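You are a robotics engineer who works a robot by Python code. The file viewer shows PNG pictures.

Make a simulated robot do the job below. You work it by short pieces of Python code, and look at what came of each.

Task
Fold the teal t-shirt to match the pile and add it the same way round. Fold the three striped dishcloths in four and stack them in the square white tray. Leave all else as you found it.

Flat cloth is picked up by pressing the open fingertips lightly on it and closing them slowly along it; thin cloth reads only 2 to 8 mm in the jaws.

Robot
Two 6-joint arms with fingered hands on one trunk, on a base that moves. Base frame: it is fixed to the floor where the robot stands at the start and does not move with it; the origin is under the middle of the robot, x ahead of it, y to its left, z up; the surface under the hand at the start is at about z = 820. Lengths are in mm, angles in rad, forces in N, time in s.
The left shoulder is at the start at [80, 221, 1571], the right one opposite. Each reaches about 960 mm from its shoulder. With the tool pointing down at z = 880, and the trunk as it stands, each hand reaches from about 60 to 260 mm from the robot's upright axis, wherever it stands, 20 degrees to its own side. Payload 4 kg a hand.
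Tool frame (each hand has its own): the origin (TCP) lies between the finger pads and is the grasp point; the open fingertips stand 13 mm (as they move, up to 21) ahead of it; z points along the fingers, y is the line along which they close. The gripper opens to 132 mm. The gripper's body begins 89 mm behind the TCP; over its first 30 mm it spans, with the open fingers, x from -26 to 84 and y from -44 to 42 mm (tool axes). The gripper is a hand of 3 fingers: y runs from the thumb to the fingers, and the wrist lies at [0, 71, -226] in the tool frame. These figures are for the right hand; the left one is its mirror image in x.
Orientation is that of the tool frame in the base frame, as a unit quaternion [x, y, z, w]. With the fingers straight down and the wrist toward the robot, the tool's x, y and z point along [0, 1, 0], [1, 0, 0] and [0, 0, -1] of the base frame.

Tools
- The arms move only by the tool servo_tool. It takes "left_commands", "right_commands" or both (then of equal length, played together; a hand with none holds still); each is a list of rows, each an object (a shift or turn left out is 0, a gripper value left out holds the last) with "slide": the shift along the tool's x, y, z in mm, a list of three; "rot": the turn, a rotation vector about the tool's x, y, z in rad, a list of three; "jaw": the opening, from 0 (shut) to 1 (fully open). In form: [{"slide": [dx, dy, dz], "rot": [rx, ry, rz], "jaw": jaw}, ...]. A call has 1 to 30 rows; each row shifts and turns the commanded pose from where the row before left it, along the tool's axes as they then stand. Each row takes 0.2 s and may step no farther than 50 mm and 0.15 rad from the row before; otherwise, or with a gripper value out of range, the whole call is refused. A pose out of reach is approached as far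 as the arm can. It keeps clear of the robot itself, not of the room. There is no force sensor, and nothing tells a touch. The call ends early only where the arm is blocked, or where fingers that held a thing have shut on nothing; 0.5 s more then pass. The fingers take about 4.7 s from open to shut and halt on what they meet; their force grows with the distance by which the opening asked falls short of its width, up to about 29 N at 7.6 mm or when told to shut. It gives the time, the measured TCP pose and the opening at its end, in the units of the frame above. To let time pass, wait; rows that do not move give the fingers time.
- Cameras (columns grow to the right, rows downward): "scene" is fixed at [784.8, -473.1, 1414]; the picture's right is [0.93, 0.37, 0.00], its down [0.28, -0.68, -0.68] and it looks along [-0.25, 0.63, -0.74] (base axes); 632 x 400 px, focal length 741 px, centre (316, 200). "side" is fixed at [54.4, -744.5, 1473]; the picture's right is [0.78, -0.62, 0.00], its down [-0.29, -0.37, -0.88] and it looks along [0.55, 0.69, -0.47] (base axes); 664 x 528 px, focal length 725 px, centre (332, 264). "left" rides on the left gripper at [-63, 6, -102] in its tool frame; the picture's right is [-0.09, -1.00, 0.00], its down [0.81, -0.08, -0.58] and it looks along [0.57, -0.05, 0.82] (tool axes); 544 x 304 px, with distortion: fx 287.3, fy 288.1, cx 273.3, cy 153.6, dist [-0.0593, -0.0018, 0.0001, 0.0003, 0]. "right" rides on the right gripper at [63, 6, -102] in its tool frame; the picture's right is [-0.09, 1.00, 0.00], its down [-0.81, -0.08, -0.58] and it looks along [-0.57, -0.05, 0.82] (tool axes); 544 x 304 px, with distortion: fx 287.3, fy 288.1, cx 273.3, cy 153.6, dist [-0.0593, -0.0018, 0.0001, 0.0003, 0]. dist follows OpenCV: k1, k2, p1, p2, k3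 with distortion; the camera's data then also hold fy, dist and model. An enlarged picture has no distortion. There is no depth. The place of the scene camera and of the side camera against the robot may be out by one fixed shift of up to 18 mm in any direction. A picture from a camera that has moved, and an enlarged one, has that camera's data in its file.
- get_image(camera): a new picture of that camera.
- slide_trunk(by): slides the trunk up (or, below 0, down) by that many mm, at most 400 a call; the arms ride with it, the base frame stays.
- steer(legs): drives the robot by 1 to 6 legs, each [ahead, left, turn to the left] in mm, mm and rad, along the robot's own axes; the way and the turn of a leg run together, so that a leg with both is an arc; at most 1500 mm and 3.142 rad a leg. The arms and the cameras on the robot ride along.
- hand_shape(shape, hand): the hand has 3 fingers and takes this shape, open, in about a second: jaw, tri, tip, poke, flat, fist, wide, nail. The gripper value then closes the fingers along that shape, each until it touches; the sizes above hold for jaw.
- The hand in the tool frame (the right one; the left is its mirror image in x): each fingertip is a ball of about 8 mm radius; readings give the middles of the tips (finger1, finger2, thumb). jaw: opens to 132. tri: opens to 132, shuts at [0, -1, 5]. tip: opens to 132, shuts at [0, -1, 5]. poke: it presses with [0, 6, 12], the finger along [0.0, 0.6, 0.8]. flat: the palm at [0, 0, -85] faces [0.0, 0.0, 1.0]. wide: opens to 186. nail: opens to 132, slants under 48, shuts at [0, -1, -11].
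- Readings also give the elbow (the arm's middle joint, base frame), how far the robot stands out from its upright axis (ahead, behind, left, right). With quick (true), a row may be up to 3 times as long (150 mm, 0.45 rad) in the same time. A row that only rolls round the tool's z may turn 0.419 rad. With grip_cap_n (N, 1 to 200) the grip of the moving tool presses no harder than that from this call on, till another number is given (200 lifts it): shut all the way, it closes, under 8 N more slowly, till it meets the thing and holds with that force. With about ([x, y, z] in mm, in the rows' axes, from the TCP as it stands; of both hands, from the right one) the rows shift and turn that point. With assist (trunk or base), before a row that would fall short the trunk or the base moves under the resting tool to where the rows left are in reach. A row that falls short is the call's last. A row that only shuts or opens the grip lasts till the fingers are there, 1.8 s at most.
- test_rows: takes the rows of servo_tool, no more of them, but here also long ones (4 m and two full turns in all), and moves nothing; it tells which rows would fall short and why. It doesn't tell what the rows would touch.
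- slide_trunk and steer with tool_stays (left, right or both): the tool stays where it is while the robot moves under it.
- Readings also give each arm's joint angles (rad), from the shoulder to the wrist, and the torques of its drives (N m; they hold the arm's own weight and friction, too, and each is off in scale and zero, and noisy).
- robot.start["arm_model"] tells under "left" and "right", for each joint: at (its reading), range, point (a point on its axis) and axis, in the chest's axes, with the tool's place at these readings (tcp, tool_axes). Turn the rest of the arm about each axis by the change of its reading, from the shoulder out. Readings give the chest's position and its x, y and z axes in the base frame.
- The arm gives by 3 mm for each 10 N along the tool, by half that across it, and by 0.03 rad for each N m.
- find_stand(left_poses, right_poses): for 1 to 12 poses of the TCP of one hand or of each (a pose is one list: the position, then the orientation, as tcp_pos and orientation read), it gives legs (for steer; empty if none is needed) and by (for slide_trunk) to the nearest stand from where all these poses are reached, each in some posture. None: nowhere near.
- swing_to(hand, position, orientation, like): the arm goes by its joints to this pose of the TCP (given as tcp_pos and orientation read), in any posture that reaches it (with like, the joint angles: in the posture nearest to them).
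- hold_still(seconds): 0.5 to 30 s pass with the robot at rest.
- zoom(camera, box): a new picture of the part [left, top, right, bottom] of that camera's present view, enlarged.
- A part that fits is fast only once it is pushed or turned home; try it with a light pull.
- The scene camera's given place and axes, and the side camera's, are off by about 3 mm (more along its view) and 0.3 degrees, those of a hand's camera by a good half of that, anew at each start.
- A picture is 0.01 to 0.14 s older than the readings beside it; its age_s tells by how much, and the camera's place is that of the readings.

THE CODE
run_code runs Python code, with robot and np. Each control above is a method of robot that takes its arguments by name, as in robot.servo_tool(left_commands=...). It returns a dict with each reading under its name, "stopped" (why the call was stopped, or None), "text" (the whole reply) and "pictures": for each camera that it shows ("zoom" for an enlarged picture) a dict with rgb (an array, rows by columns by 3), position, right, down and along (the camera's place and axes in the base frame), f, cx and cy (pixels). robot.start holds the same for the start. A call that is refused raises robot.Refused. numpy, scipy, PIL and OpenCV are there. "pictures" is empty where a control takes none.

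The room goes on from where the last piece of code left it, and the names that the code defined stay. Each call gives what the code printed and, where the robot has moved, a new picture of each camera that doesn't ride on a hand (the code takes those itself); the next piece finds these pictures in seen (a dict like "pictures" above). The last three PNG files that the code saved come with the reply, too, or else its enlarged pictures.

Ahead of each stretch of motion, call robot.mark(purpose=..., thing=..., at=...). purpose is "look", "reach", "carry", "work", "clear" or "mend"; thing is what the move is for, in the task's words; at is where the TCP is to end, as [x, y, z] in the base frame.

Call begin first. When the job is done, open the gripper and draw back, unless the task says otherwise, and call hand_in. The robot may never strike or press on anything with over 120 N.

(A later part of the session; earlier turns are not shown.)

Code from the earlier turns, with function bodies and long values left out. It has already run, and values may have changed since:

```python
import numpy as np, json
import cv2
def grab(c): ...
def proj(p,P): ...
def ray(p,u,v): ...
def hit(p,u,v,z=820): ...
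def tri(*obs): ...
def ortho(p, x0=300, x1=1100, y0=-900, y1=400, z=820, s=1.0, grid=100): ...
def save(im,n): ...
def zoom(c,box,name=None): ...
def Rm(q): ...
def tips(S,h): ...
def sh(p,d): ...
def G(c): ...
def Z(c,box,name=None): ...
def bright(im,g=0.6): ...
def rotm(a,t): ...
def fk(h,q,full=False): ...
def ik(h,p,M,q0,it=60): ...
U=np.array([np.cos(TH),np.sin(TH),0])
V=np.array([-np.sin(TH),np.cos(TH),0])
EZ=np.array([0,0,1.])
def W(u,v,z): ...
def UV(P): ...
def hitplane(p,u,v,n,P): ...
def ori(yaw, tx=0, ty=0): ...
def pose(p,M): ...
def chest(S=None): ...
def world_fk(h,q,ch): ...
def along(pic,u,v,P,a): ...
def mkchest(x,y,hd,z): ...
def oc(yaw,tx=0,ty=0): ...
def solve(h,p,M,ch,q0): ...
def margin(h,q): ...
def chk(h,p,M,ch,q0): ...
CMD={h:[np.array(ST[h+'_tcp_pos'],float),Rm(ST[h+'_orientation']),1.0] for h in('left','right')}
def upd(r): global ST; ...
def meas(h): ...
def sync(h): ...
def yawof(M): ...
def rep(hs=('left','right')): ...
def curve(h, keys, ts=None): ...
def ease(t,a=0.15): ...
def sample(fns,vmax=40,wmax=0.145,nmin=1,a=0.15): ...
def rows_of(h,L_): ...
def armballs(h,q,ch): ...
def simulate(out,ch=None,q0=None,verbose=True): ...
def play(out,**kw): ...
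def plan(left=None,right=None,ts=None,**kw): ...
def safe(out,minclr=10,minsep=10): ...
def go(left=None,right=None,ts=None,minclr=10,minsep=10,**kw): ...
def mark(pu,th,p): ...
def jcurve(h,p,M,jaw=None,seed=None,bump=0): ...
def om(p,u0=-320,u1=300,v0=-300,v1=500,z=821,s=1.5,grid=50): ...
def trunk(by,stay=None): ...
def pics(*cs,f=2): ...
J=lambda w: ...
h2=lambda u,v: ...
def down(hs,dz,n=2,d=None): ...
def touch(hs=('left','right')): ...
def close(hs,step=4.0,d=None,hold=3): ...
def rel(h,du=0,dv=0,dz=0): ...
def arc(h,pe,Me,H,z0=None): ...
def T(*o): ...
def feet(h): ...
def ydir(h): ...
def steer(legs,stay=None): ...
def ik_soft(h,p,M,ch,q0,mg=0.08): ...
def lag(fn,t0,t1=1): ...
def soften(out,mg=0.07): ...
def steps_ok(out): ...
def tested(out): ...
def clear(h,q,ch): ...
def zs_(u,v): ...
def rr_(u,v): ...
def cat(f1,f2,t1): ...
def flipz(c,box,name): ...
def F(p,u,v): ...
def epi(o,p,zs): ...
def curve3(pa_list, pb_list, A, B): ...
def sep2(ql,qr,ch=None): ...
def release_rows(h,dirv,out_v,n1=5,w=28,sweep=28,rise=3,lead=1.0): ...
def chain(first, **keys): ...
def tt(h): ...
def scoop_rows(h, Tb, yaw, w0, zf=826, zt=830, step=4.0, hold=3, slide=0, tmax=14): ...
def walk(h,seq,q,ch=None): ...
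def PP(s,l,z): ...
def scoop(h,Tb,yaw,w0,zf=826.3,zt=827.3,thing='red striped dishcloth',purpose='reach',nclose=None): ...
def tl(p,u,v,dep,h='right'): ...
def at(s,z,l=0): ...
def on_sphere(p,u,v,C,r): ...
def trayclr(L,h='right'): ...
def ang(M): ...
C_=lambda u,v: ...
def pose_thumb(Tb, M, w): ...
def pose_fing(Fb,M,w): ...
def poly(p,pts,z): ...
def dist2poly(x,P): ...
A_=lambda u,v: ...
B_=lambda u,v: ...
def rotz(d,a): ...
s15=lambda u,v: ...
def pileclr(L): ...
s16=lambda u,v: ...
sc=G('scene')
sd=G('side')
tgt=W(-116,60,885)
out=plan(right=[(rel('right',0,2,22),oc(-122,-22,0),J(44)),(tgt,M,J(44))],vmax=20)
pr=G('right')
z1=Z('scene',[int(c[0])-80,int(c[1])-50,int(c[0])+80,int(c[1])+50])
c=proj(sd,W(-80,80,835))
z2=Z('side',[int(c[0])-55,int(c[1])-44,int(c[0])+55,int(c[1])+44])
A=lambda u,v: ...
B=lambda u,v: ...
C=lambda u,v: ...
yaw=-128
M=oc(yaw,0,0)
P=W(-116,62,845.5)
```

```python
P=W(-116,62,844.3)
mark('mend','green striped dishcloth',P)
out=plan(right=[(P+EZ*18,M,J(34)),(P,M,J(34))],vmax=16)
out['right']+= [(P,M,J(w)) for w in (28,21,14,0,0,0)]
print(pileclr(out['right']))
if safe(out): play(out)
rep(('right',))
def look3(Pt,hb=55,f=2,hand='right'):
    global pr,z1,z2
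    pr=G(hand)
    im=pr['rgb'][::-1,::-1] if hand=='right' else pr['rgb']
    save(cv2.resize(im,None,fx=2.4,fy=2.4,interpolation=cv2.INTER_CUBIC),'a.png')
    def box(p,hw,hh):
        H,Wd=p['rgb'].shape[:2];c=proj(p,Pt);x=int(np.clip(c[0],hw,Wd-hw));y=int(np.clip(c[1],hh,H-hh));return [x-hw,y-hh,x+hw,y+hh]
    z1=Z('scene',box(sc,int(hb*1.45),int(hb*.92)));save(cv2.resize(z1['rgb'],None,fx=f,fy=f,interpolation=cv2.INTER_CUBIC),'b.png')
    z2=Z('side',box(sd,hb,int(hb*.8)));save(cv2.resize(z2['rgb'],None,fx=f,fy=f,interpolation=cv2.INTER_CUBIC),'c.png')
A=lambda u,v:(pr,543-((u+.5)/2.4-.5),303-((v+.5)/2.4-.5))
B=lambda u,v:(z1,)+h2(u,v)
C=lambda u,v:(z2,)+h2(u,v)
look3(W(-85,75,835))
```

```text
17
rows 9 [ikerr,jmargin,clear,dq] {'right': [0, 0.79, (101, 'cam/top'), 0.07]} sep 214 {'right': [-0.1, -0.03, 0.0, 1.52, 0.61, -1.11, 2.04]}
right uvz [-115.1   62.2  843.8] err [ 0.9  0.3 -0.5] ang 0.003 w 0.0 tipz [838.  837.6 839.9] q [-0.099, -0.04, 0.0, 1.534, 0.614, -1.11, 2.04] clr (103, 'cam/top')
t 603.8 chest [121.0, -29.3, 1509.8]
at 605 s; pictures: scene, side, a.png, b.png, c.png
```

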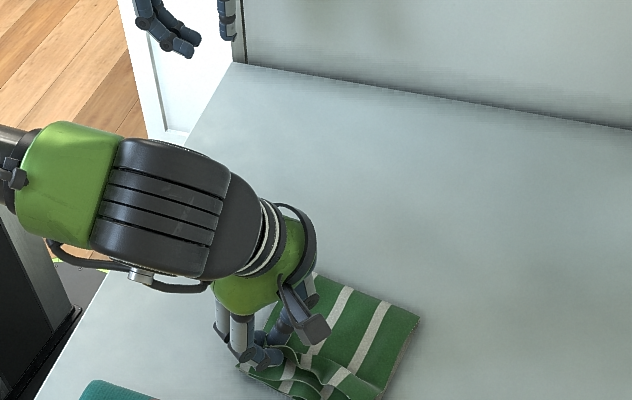

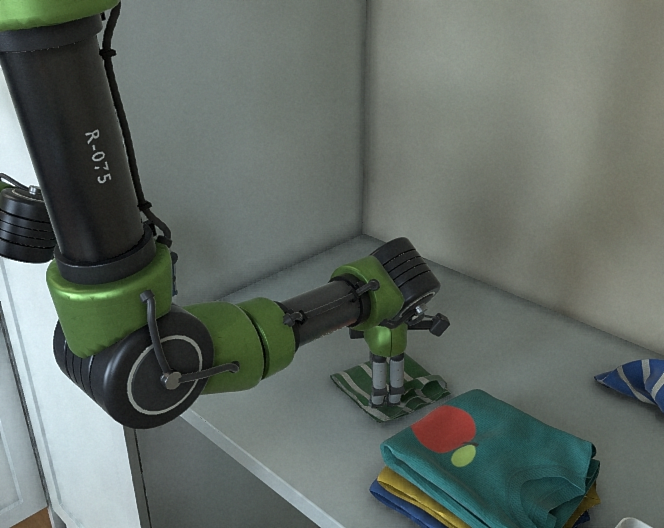

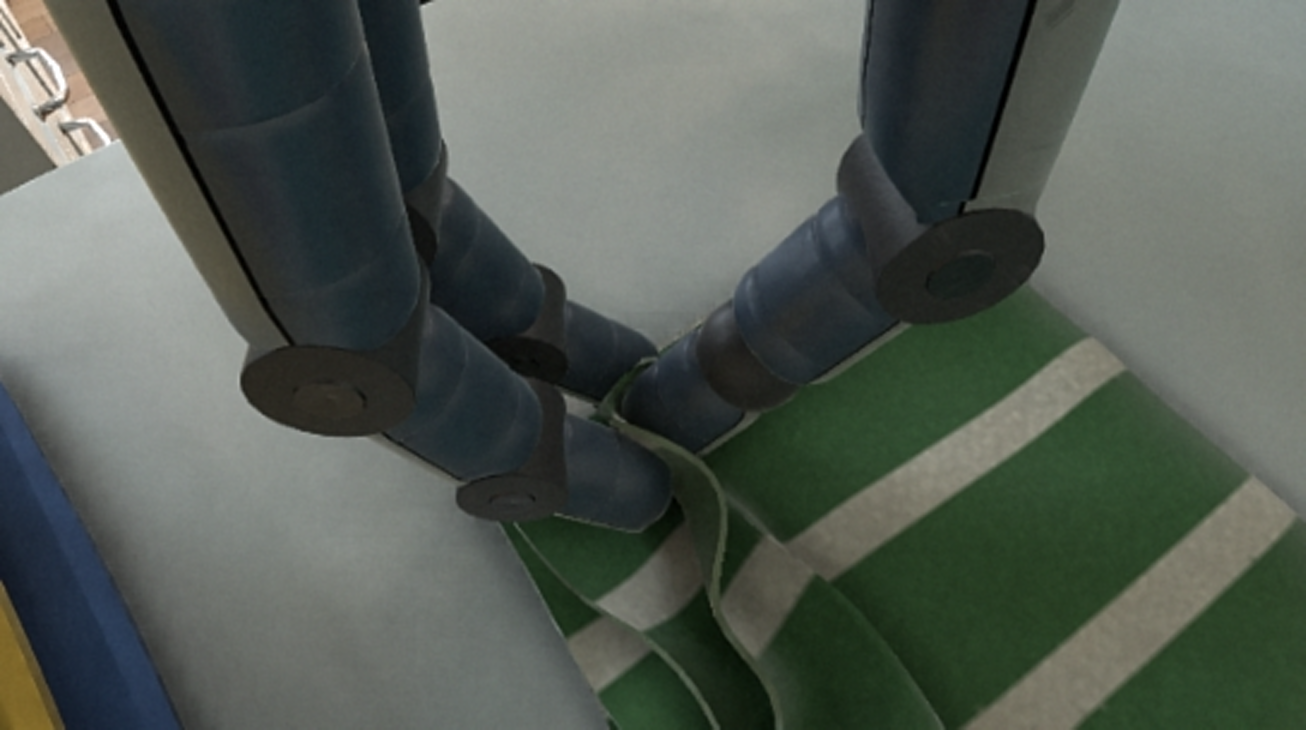

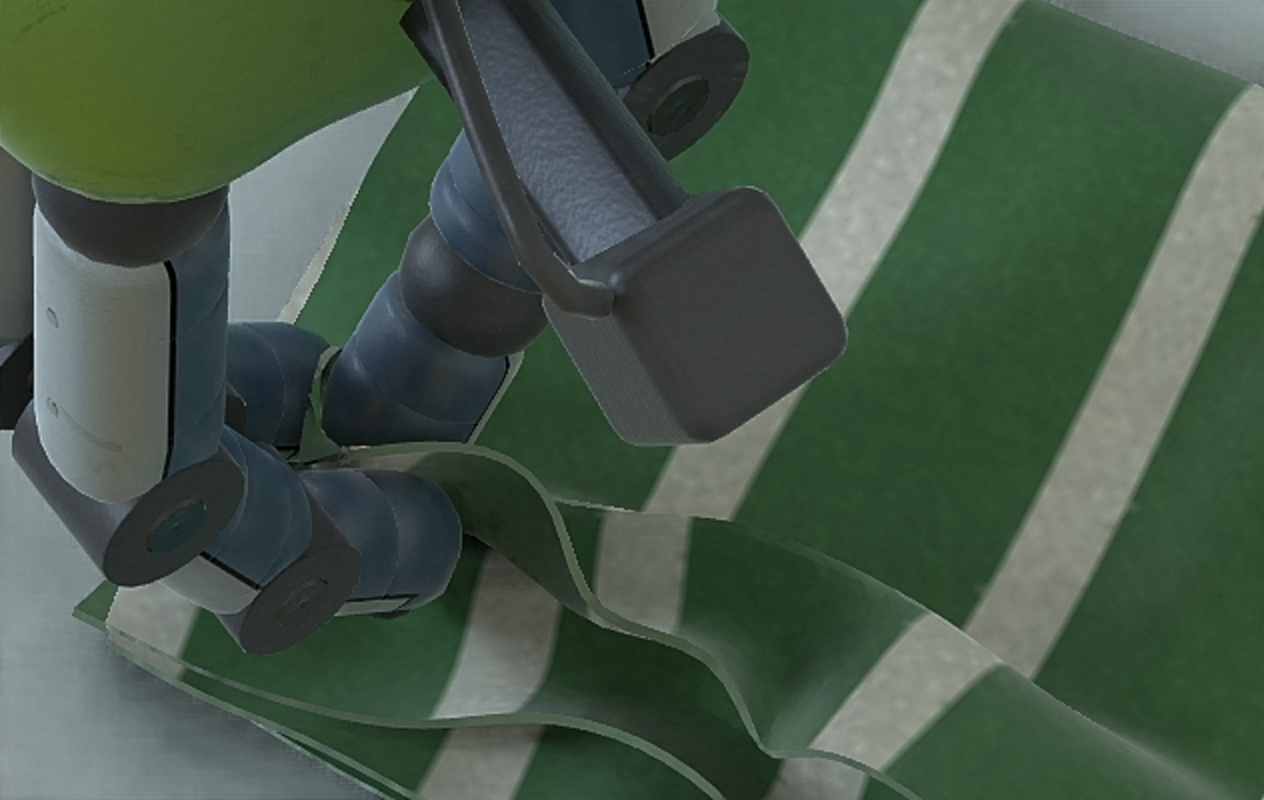

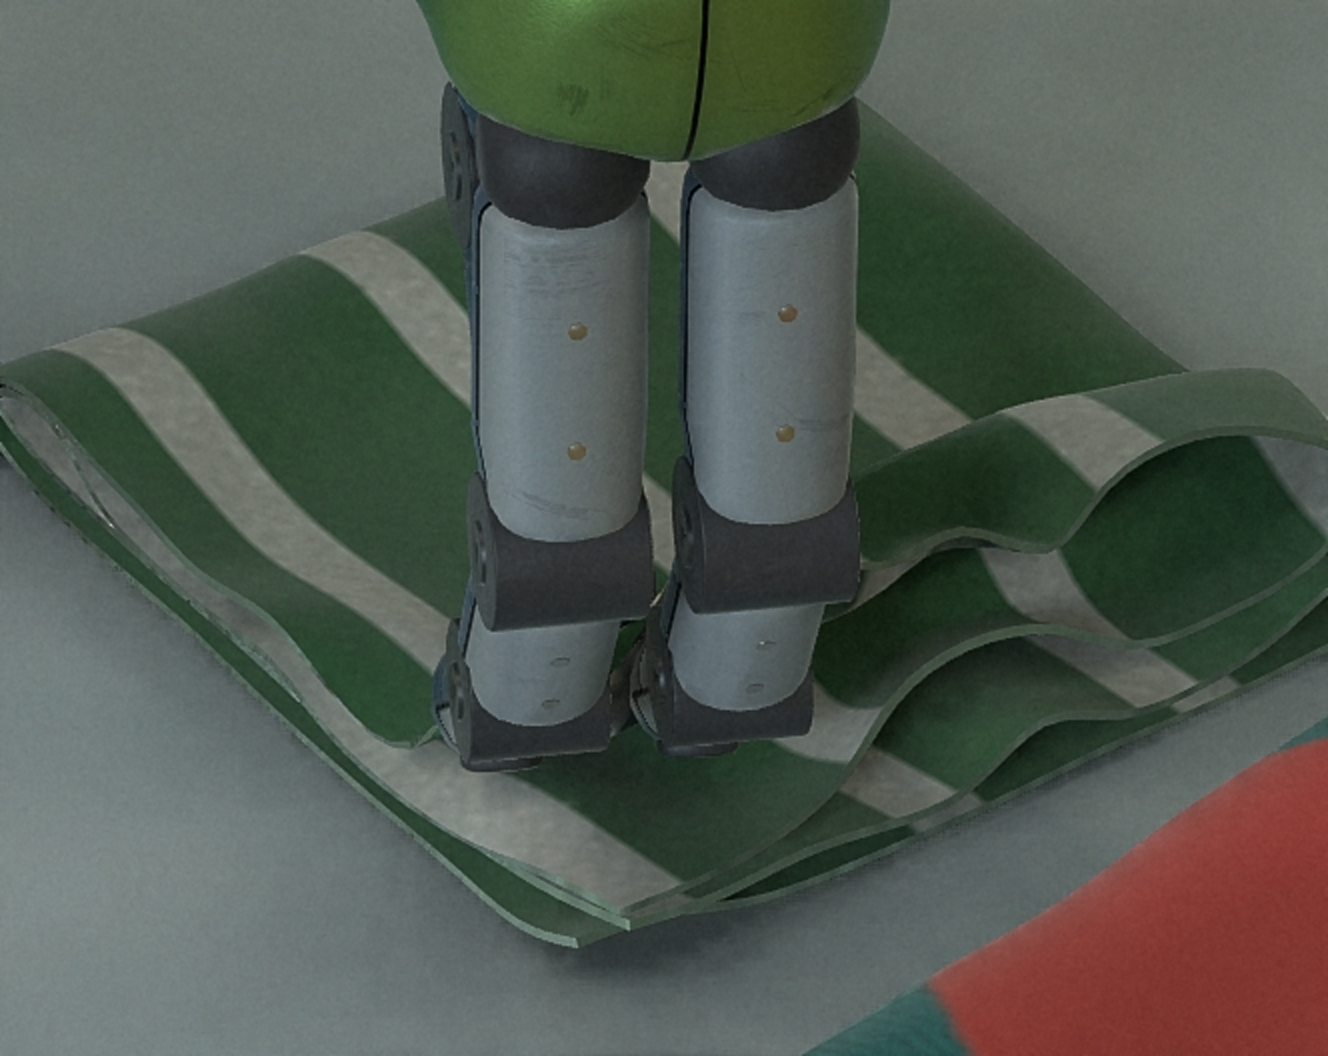

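```python
M=oc(-140,28,0);P=W(-133,46,851)
mark('mend','green striped dishcloth',P)
out=plan(right=[(W(-122,56,850),oc(-133,12,0),0),(P,M,0)],vmax=8)
print(pileclr(out['right']))
if safe(out): play(out)
rep(('right',))
look3(W(-85,75,835))
```

```text
6
rows 5 [ikerr,jmargin,clear,dq] {'right': [0, 0.92, (23, 'cam/top'), 0.17]} sep 217 {'right': [0.16, -0.23, 0.0, 1.56, 1.27, -0.94, 1.54]}
right uvz [-132.1   45.4  850.8] err [ 0.9 -0.4 -0.2] ang 0.005 w 0.0 tipz [844.2 843.4 849.7] q [0.168, -0.241, 0.0, 1.564, 1.279, -0.944, 1.531] clr (24, 'cam/top')
t 606.4 chest [120.6, -29.4, 1509.8]
at 606 s; pictures: scene, side, a.png, b.png, c.png
```

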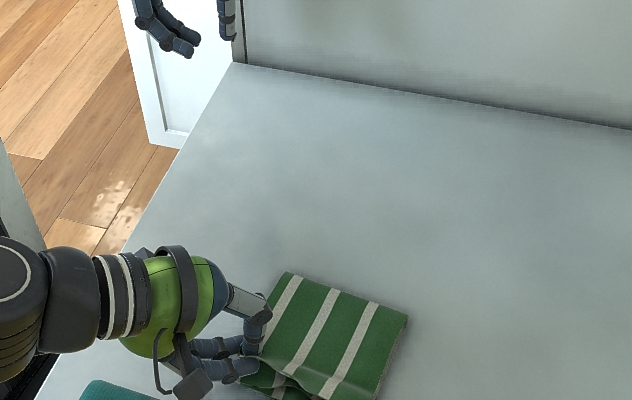

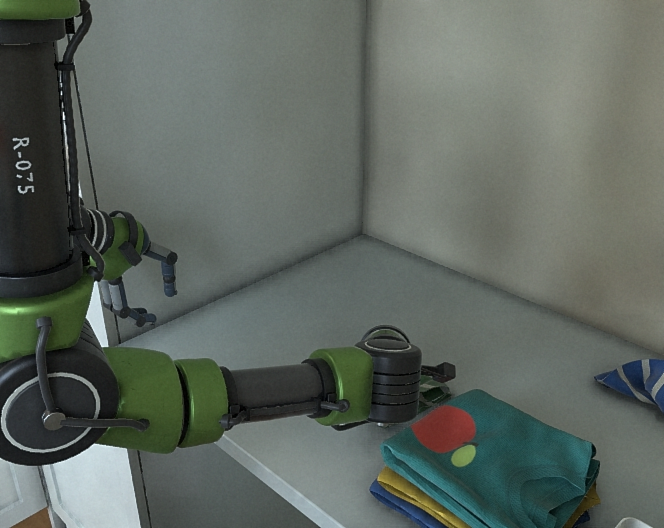

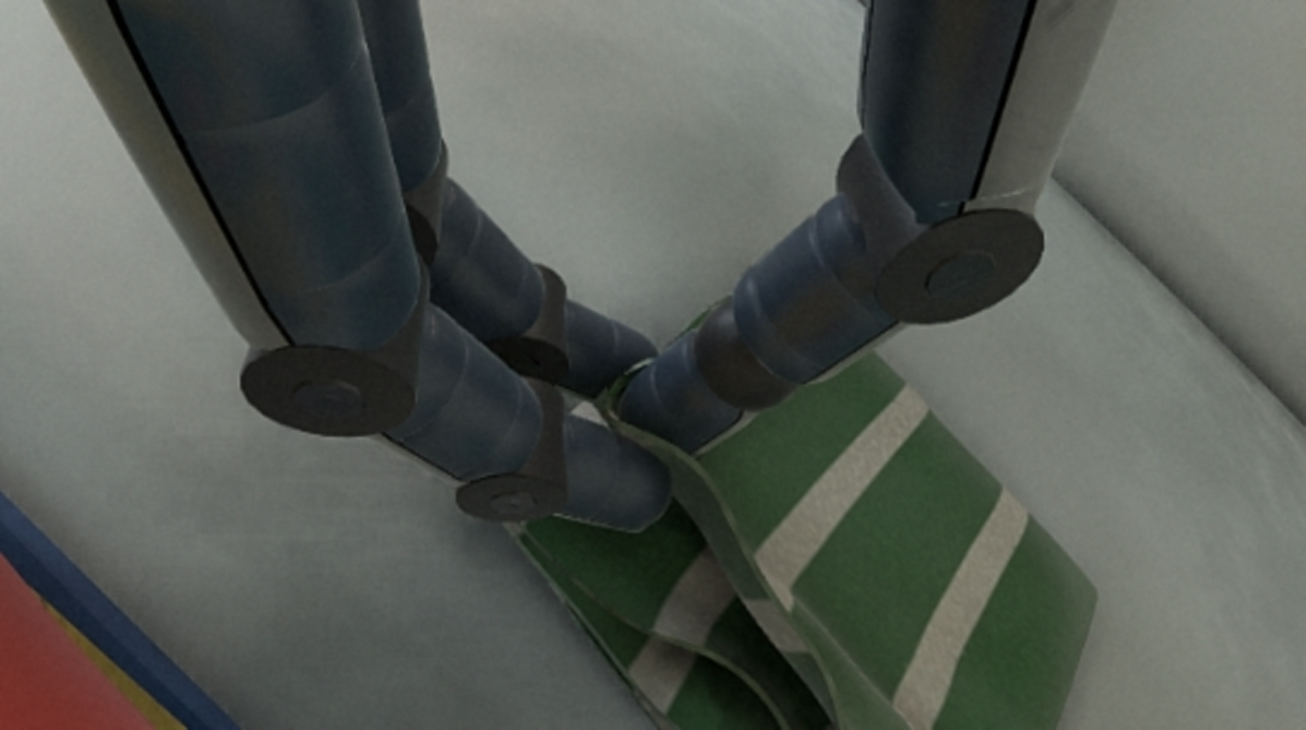

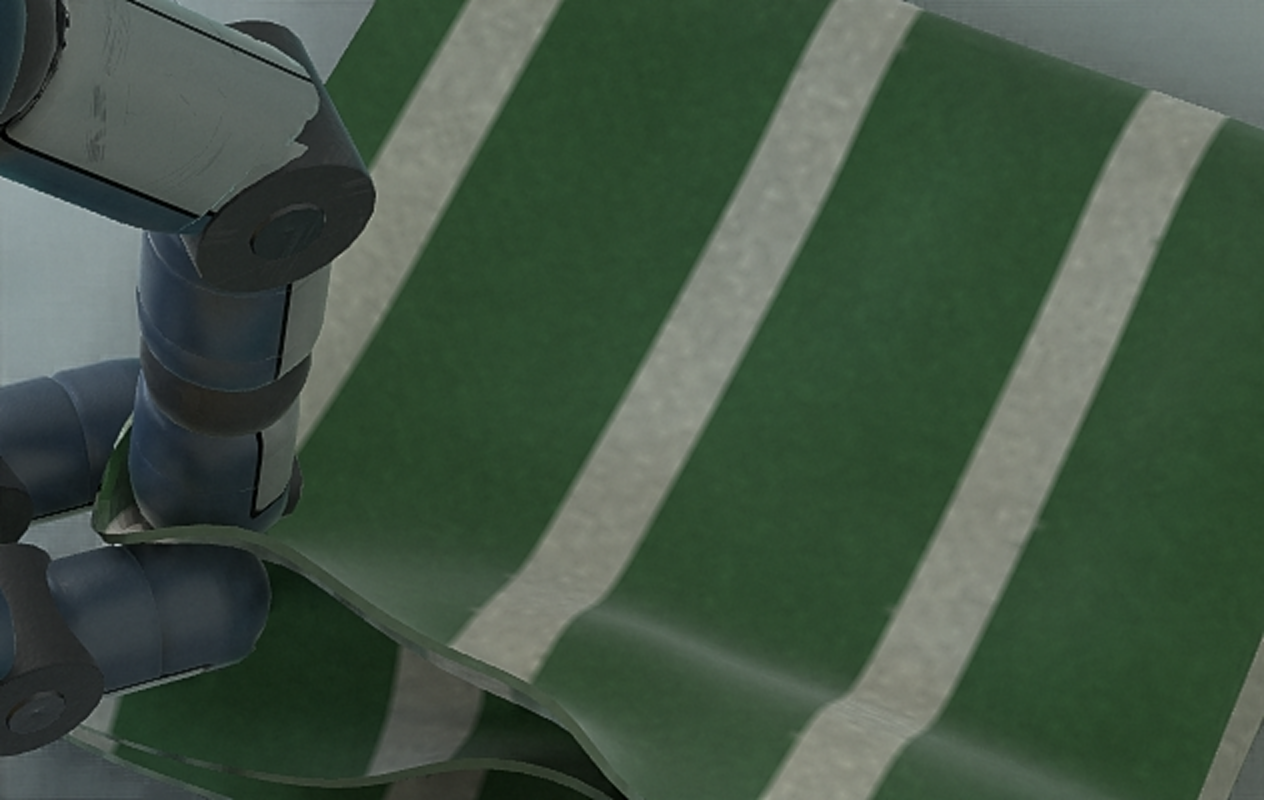

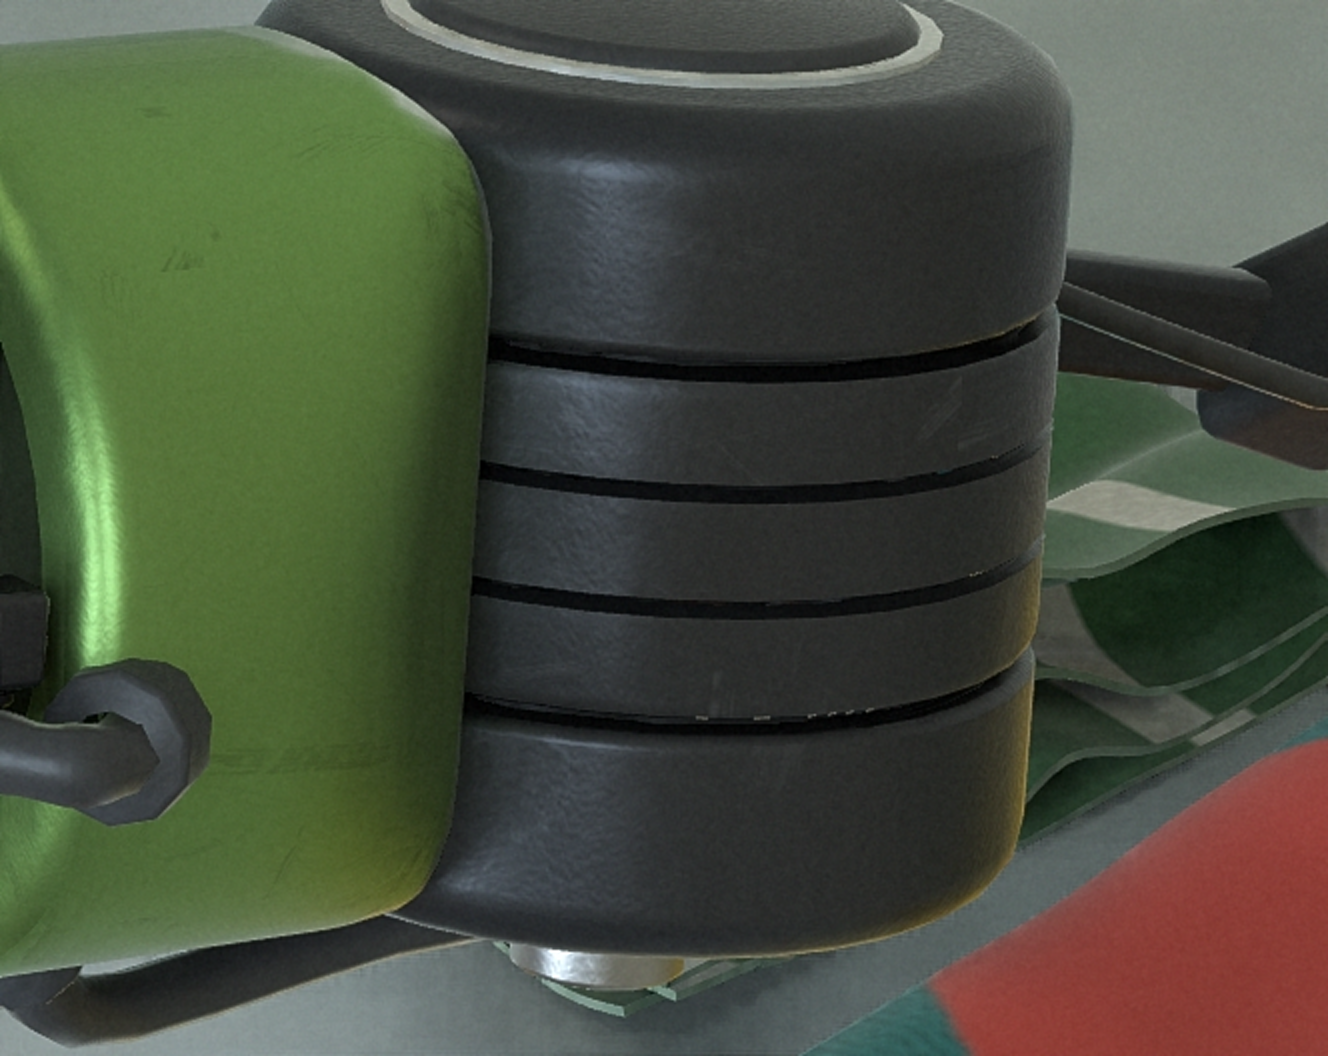

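```python
d=U*np.cos(np.radians(-150))+V*np.sin(np.radians(-150))
p,M,_=CMD['right'];L=[]
for i in range(4):
    s=(i+1)/4;L.append((p+d*12*s-EZ*0,M,J(13+11*s)))
p1=L[-1][0]
for i in range(3):
    s=(i+1)/3;L.append((p1+d*26*s+V*4*s+EZ*(2*s),oc(-140,28-8*s,0),J(24+4*s)))
mark('clear','green striped dishcloth',W(-150,55,895))
out=chain({'right':L},right=[(W(-166,36,875),oc(-139,10,0),J(40)),(W(-150,55,895),oc(-138,0,0),J(48))],vmax=20)
print(pileclr(out['right']),[pileclr([r]) for r in out['right']])
print([UV(p+M_@np.array([0,-(j*132/2+9),4.5])).round().tolist() for p,M_,j in out['right']])
ok=safe(out);print(ok)
```

```text
-12 [1, -1, -3, -5, -8, -11, -12, -10, 2, 10, 24]
[[-123.0, 55.0, 855.0], [-124.0, 55.0, 856.0], [-126.0, 54.0, 856.0], [-128.0, 53.0, 857.0], [-134.0, 51.0, 857.0], [-141.0, 48.0, 857.0], [-148.0, 46.0, 857.0], [-144.0, 51.0, 866.0], [-144.0, 55.0, 876.0], [-134.0, 67.0, 885.0], [-126.0, 77.0, 890.0]]
rows 11 [ikerr,jmargin,clear,dq] {'right': [0, 0.71, (23, 'cam/top'), 0.18]} sep 221 {'right': [-0.1, -0.16, 0.0, 1.8, 0.51, -1.15, 2.29]}
True
at 606 s; pictures: none, as the robot has not moved
```

```python
d=U*np.cos(np.radians(-165))+V*np.sin(np.radians(-165))
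p,M,_=CMD['right'];L=[]
for i in range(4):
    s=(i+1)/4;L.append((p+d*12*s,oc(-140-8*s,28,0),J(13+10*s)))
p1=L[-1][0]
for i in range(3):
    s=(i+1)/3;L.append((p1+d*24*s+EZ*(2*s),oc(-148-2*s,28-8*s,0),J(23+3*s)))
out=chain({'right':L},right=[(W(-166,42,875),oc(-146,10,0),J(36)),(W(-140,60,897),oc(-138,0,0),J(48))],vmax=20)
print(pileclr(out['right']),[pileclr([r]) for r in out['right']])
if safe(out) and pileclr(out['right'])>=-4:
    mark('clear','green striped dishcloth',W(-140,60,897));play(out)
    rep(('right',));look3(W(-85,75,835))
```

```text
0 [3, 3, 4, 4, 3, 1, 0, 0, 9, 18, 29]
rows 11 [ikerr,jmargin,clear,dq] {'right': [0, 0.69, (23, 'cam/top'), 0.18]} sep 223 {'right': [-0.12, -0.13, 0.0, 1.78, 0.5, -1.14, 2.31]}
right uvz [-139.4   59.6  896.7] err [ 0.7 -0.3 -0.3] ang 0.007 w 47.8 tipz [892.2 891.6 892.9] q [-0.119, -0.145, 0.0, 1.794, 0.49, -1.138, 2.318] clr (155, 'cam/top')
t 609.3 chest [120.8, -29.2, 1509.8]
at 609 s; pictures: scene, side, a.png, b.png, c.png
```

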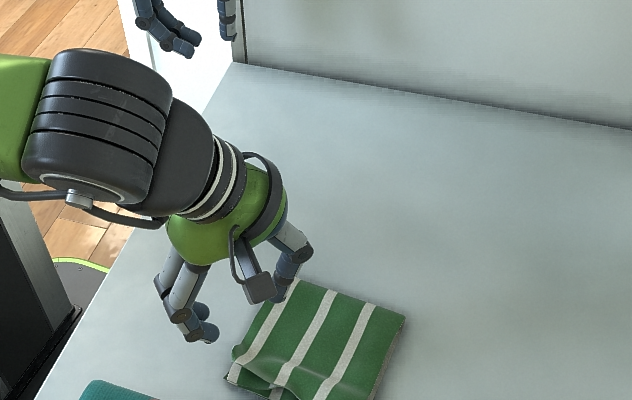

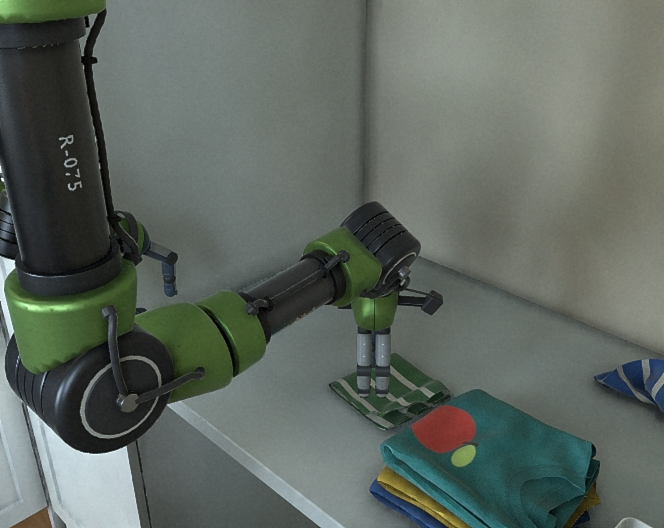

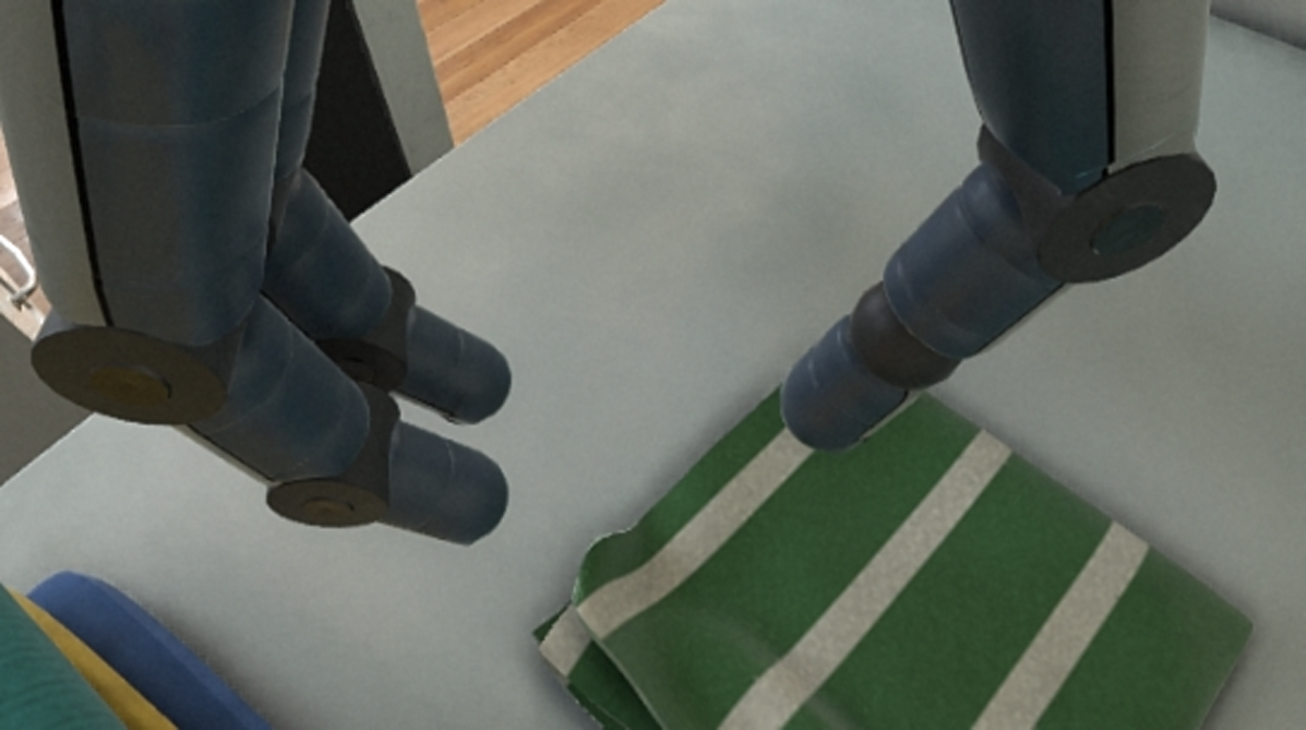

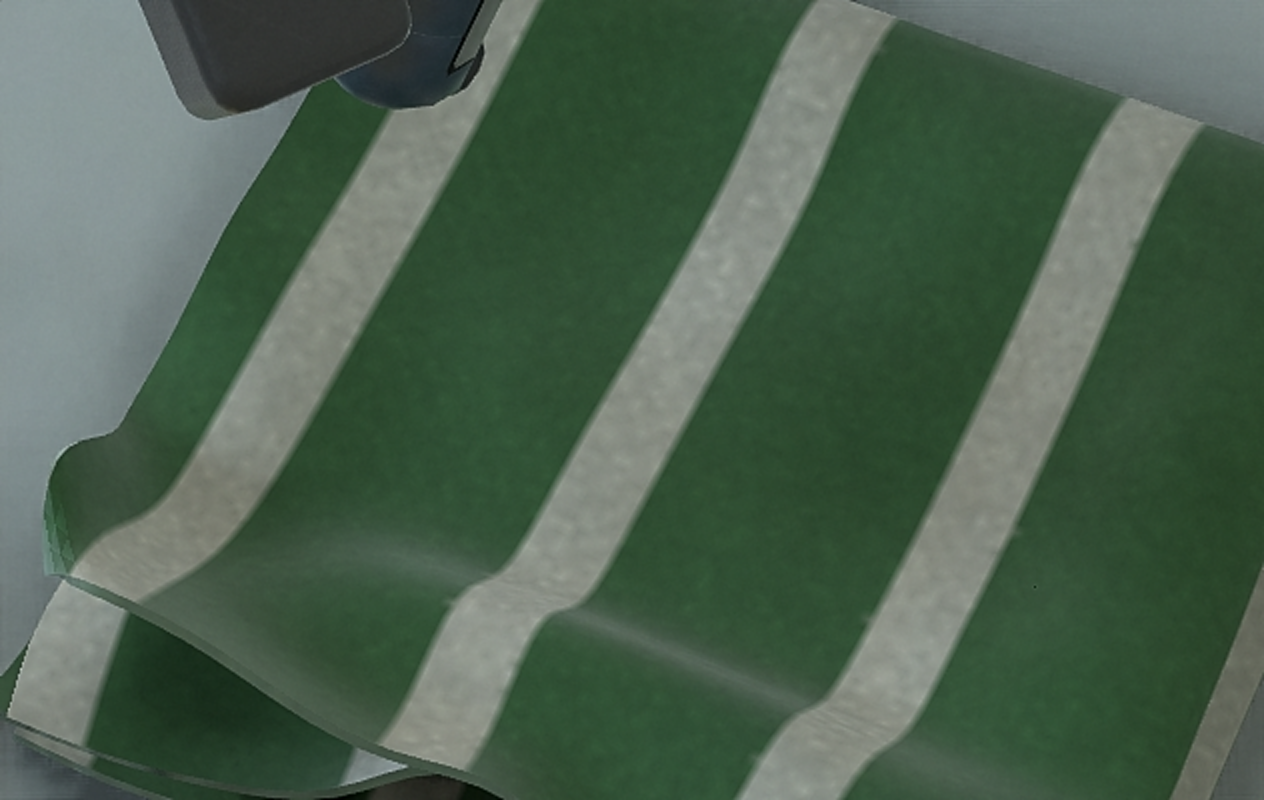

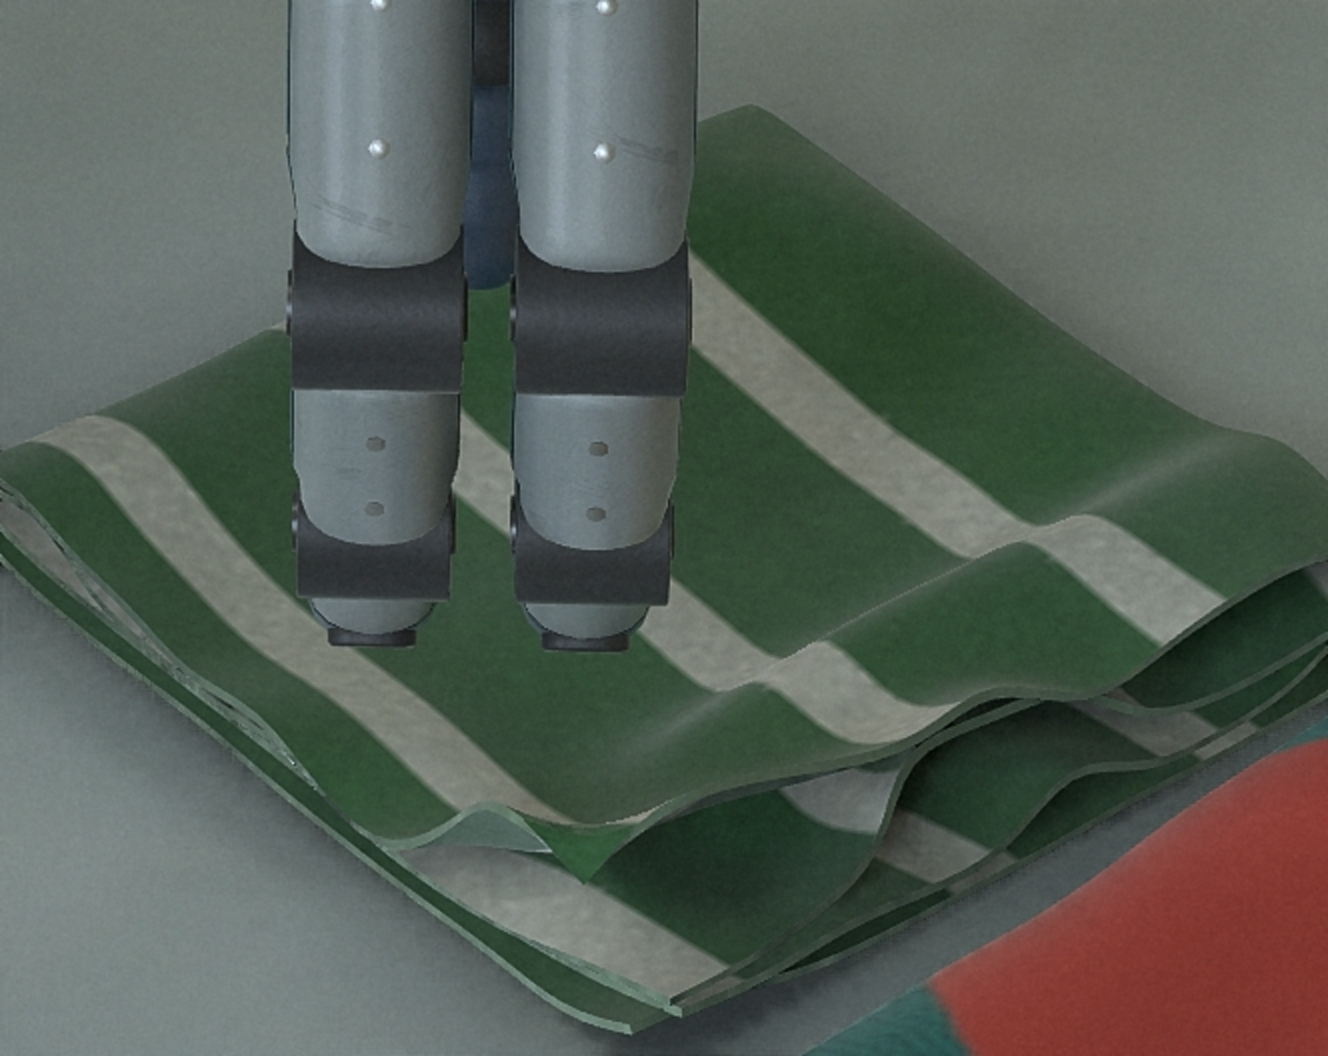

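```python
print('bottom corner',T(A(533,633),C(630,1030)))
print('l2 corner',T(A(540,648),B(10,715),C(672,1000)))
print('top corner',T(A(572,600),B(50,572),C(585,880)))
print('far spine',T(A(1252,626),C(752,106)))
print('near spine',UV(hit(*C(0,480),832)))
im=np.hstack([om(G('scene'),-220,60,-60,220,z=829,s=2.4),om(pr,-220,60,-60,220,z=829,s=2.4)]);save(im,'a.png')
sdz=Z('side',[330,340,560,528]);save(cv2.resize(sdz['rgb'],None,fx=1.6,fy=1.6,interpolation=cv2.INTER_CUBIC),'b.png')
for Tb in [(-104,71)]:
    rows=scoop_rows('right',Tb,-138,48,zf=826.3,zt=829.5)
    print([pileclr([r]) for r in rows]);p,M,j=rows[0];print([UV(p+M@np.array(c)).tolist() for c in ([12,32,5],[-12,32,5],[0,-33,4.5])])
```

```text
bottom corner (array([-148.1,   25.7,  826.6]), [0.6, 0.6])
l2 corner (array([-143.3,   23.3,  828.7]), [0.3, 1.2, 1.1])
top corner (array([-142.6,   36.3,  837.7]), [1.1, 0.9, 1.9])
far spine (array([-8.000e-01,  1.321e+02,  8.268e+02]), [0.6, 0.6])
near spine [-131.1  142.2  832. ]
[4, 6, 8, 10, 13, 15, 17, 19, 21, 24, 28, 28, 28, 28]
[[-144.2, 18.7, 825.8], [-160.3, 36.5, 825.8], [-104.0, 71.0, 829.5]]
at 609 s; pictures: a.png, b.png
```

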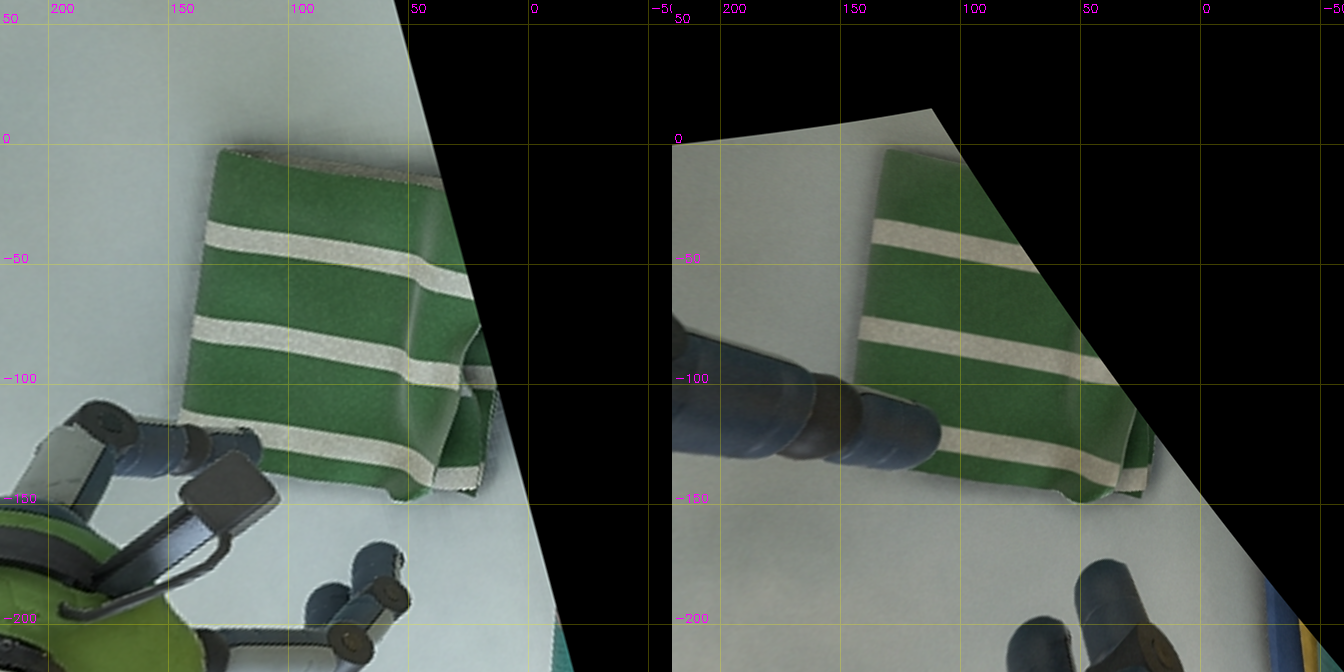

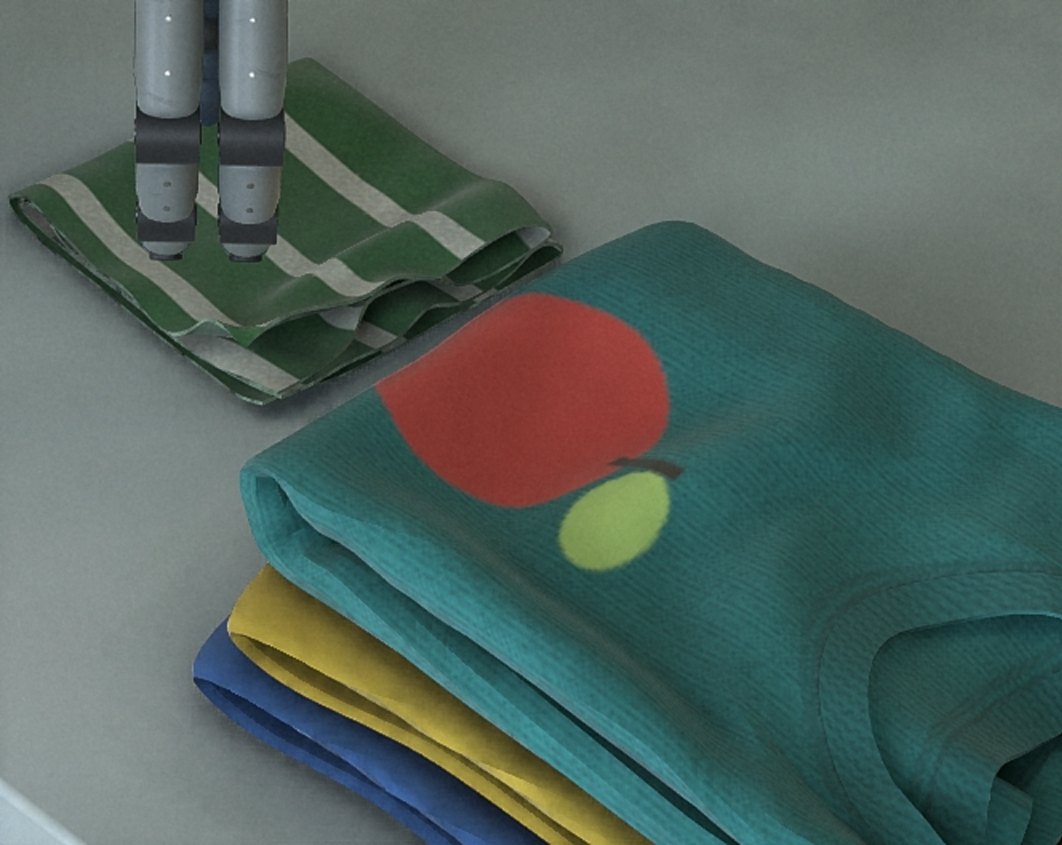

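```python
Tb=(-99,61.5)
rows=scoop_rows('right',Tb,-142,48,zf=826.3,zt=829.5)
print([pileclr([r]) for r in rows]);p,M,j=rows[0];print([UV(p+M@np.array(c)).tolist() for c in ([12,32,5],[-12,32,5],[0,-33,4.5])])
assert min(pileclr([r]) for r in rows)>=-4
rows=scoop('right',Tb,-142,48,zf=826.3,zt=829.5,thing='green striped dishcloth',nclose=5)
rep(('right',));look3(W(-95,65,835))
```

```text
[-2, 1, 3, 5, 7, 9, 11, 13, 15, 17, 21, 22, 22, 22]
[[-142.8, 12.1, 825.8], [-157.5, 31.0, 825.8], [-99.0, 61.5, 829.5]]
rows 12 [ikerr,jmargin,clear,dq] {'right': [0, 0.71, (19, 'cam/top'), 0.05]} sep 218 {'right': [-0.06, -0.09, 0.0, 1.53, 0.62, -0.92, 2.17]}
right uvz [-115.4   47.5  835.4] err [1.9 0.6 3. ] ang 0.008 w 28.4 tipz [828.7 828.8 832.4] q [-0.061, -0.098, 0.0, 1.55, 0.621, -0.916, 2.168] clr (24, 'cam/top')
t 612.3 chest [120.1, -28.8, 1509.9]
at 613 s; pictures: scene, side, a.png, b.png, c.png
```

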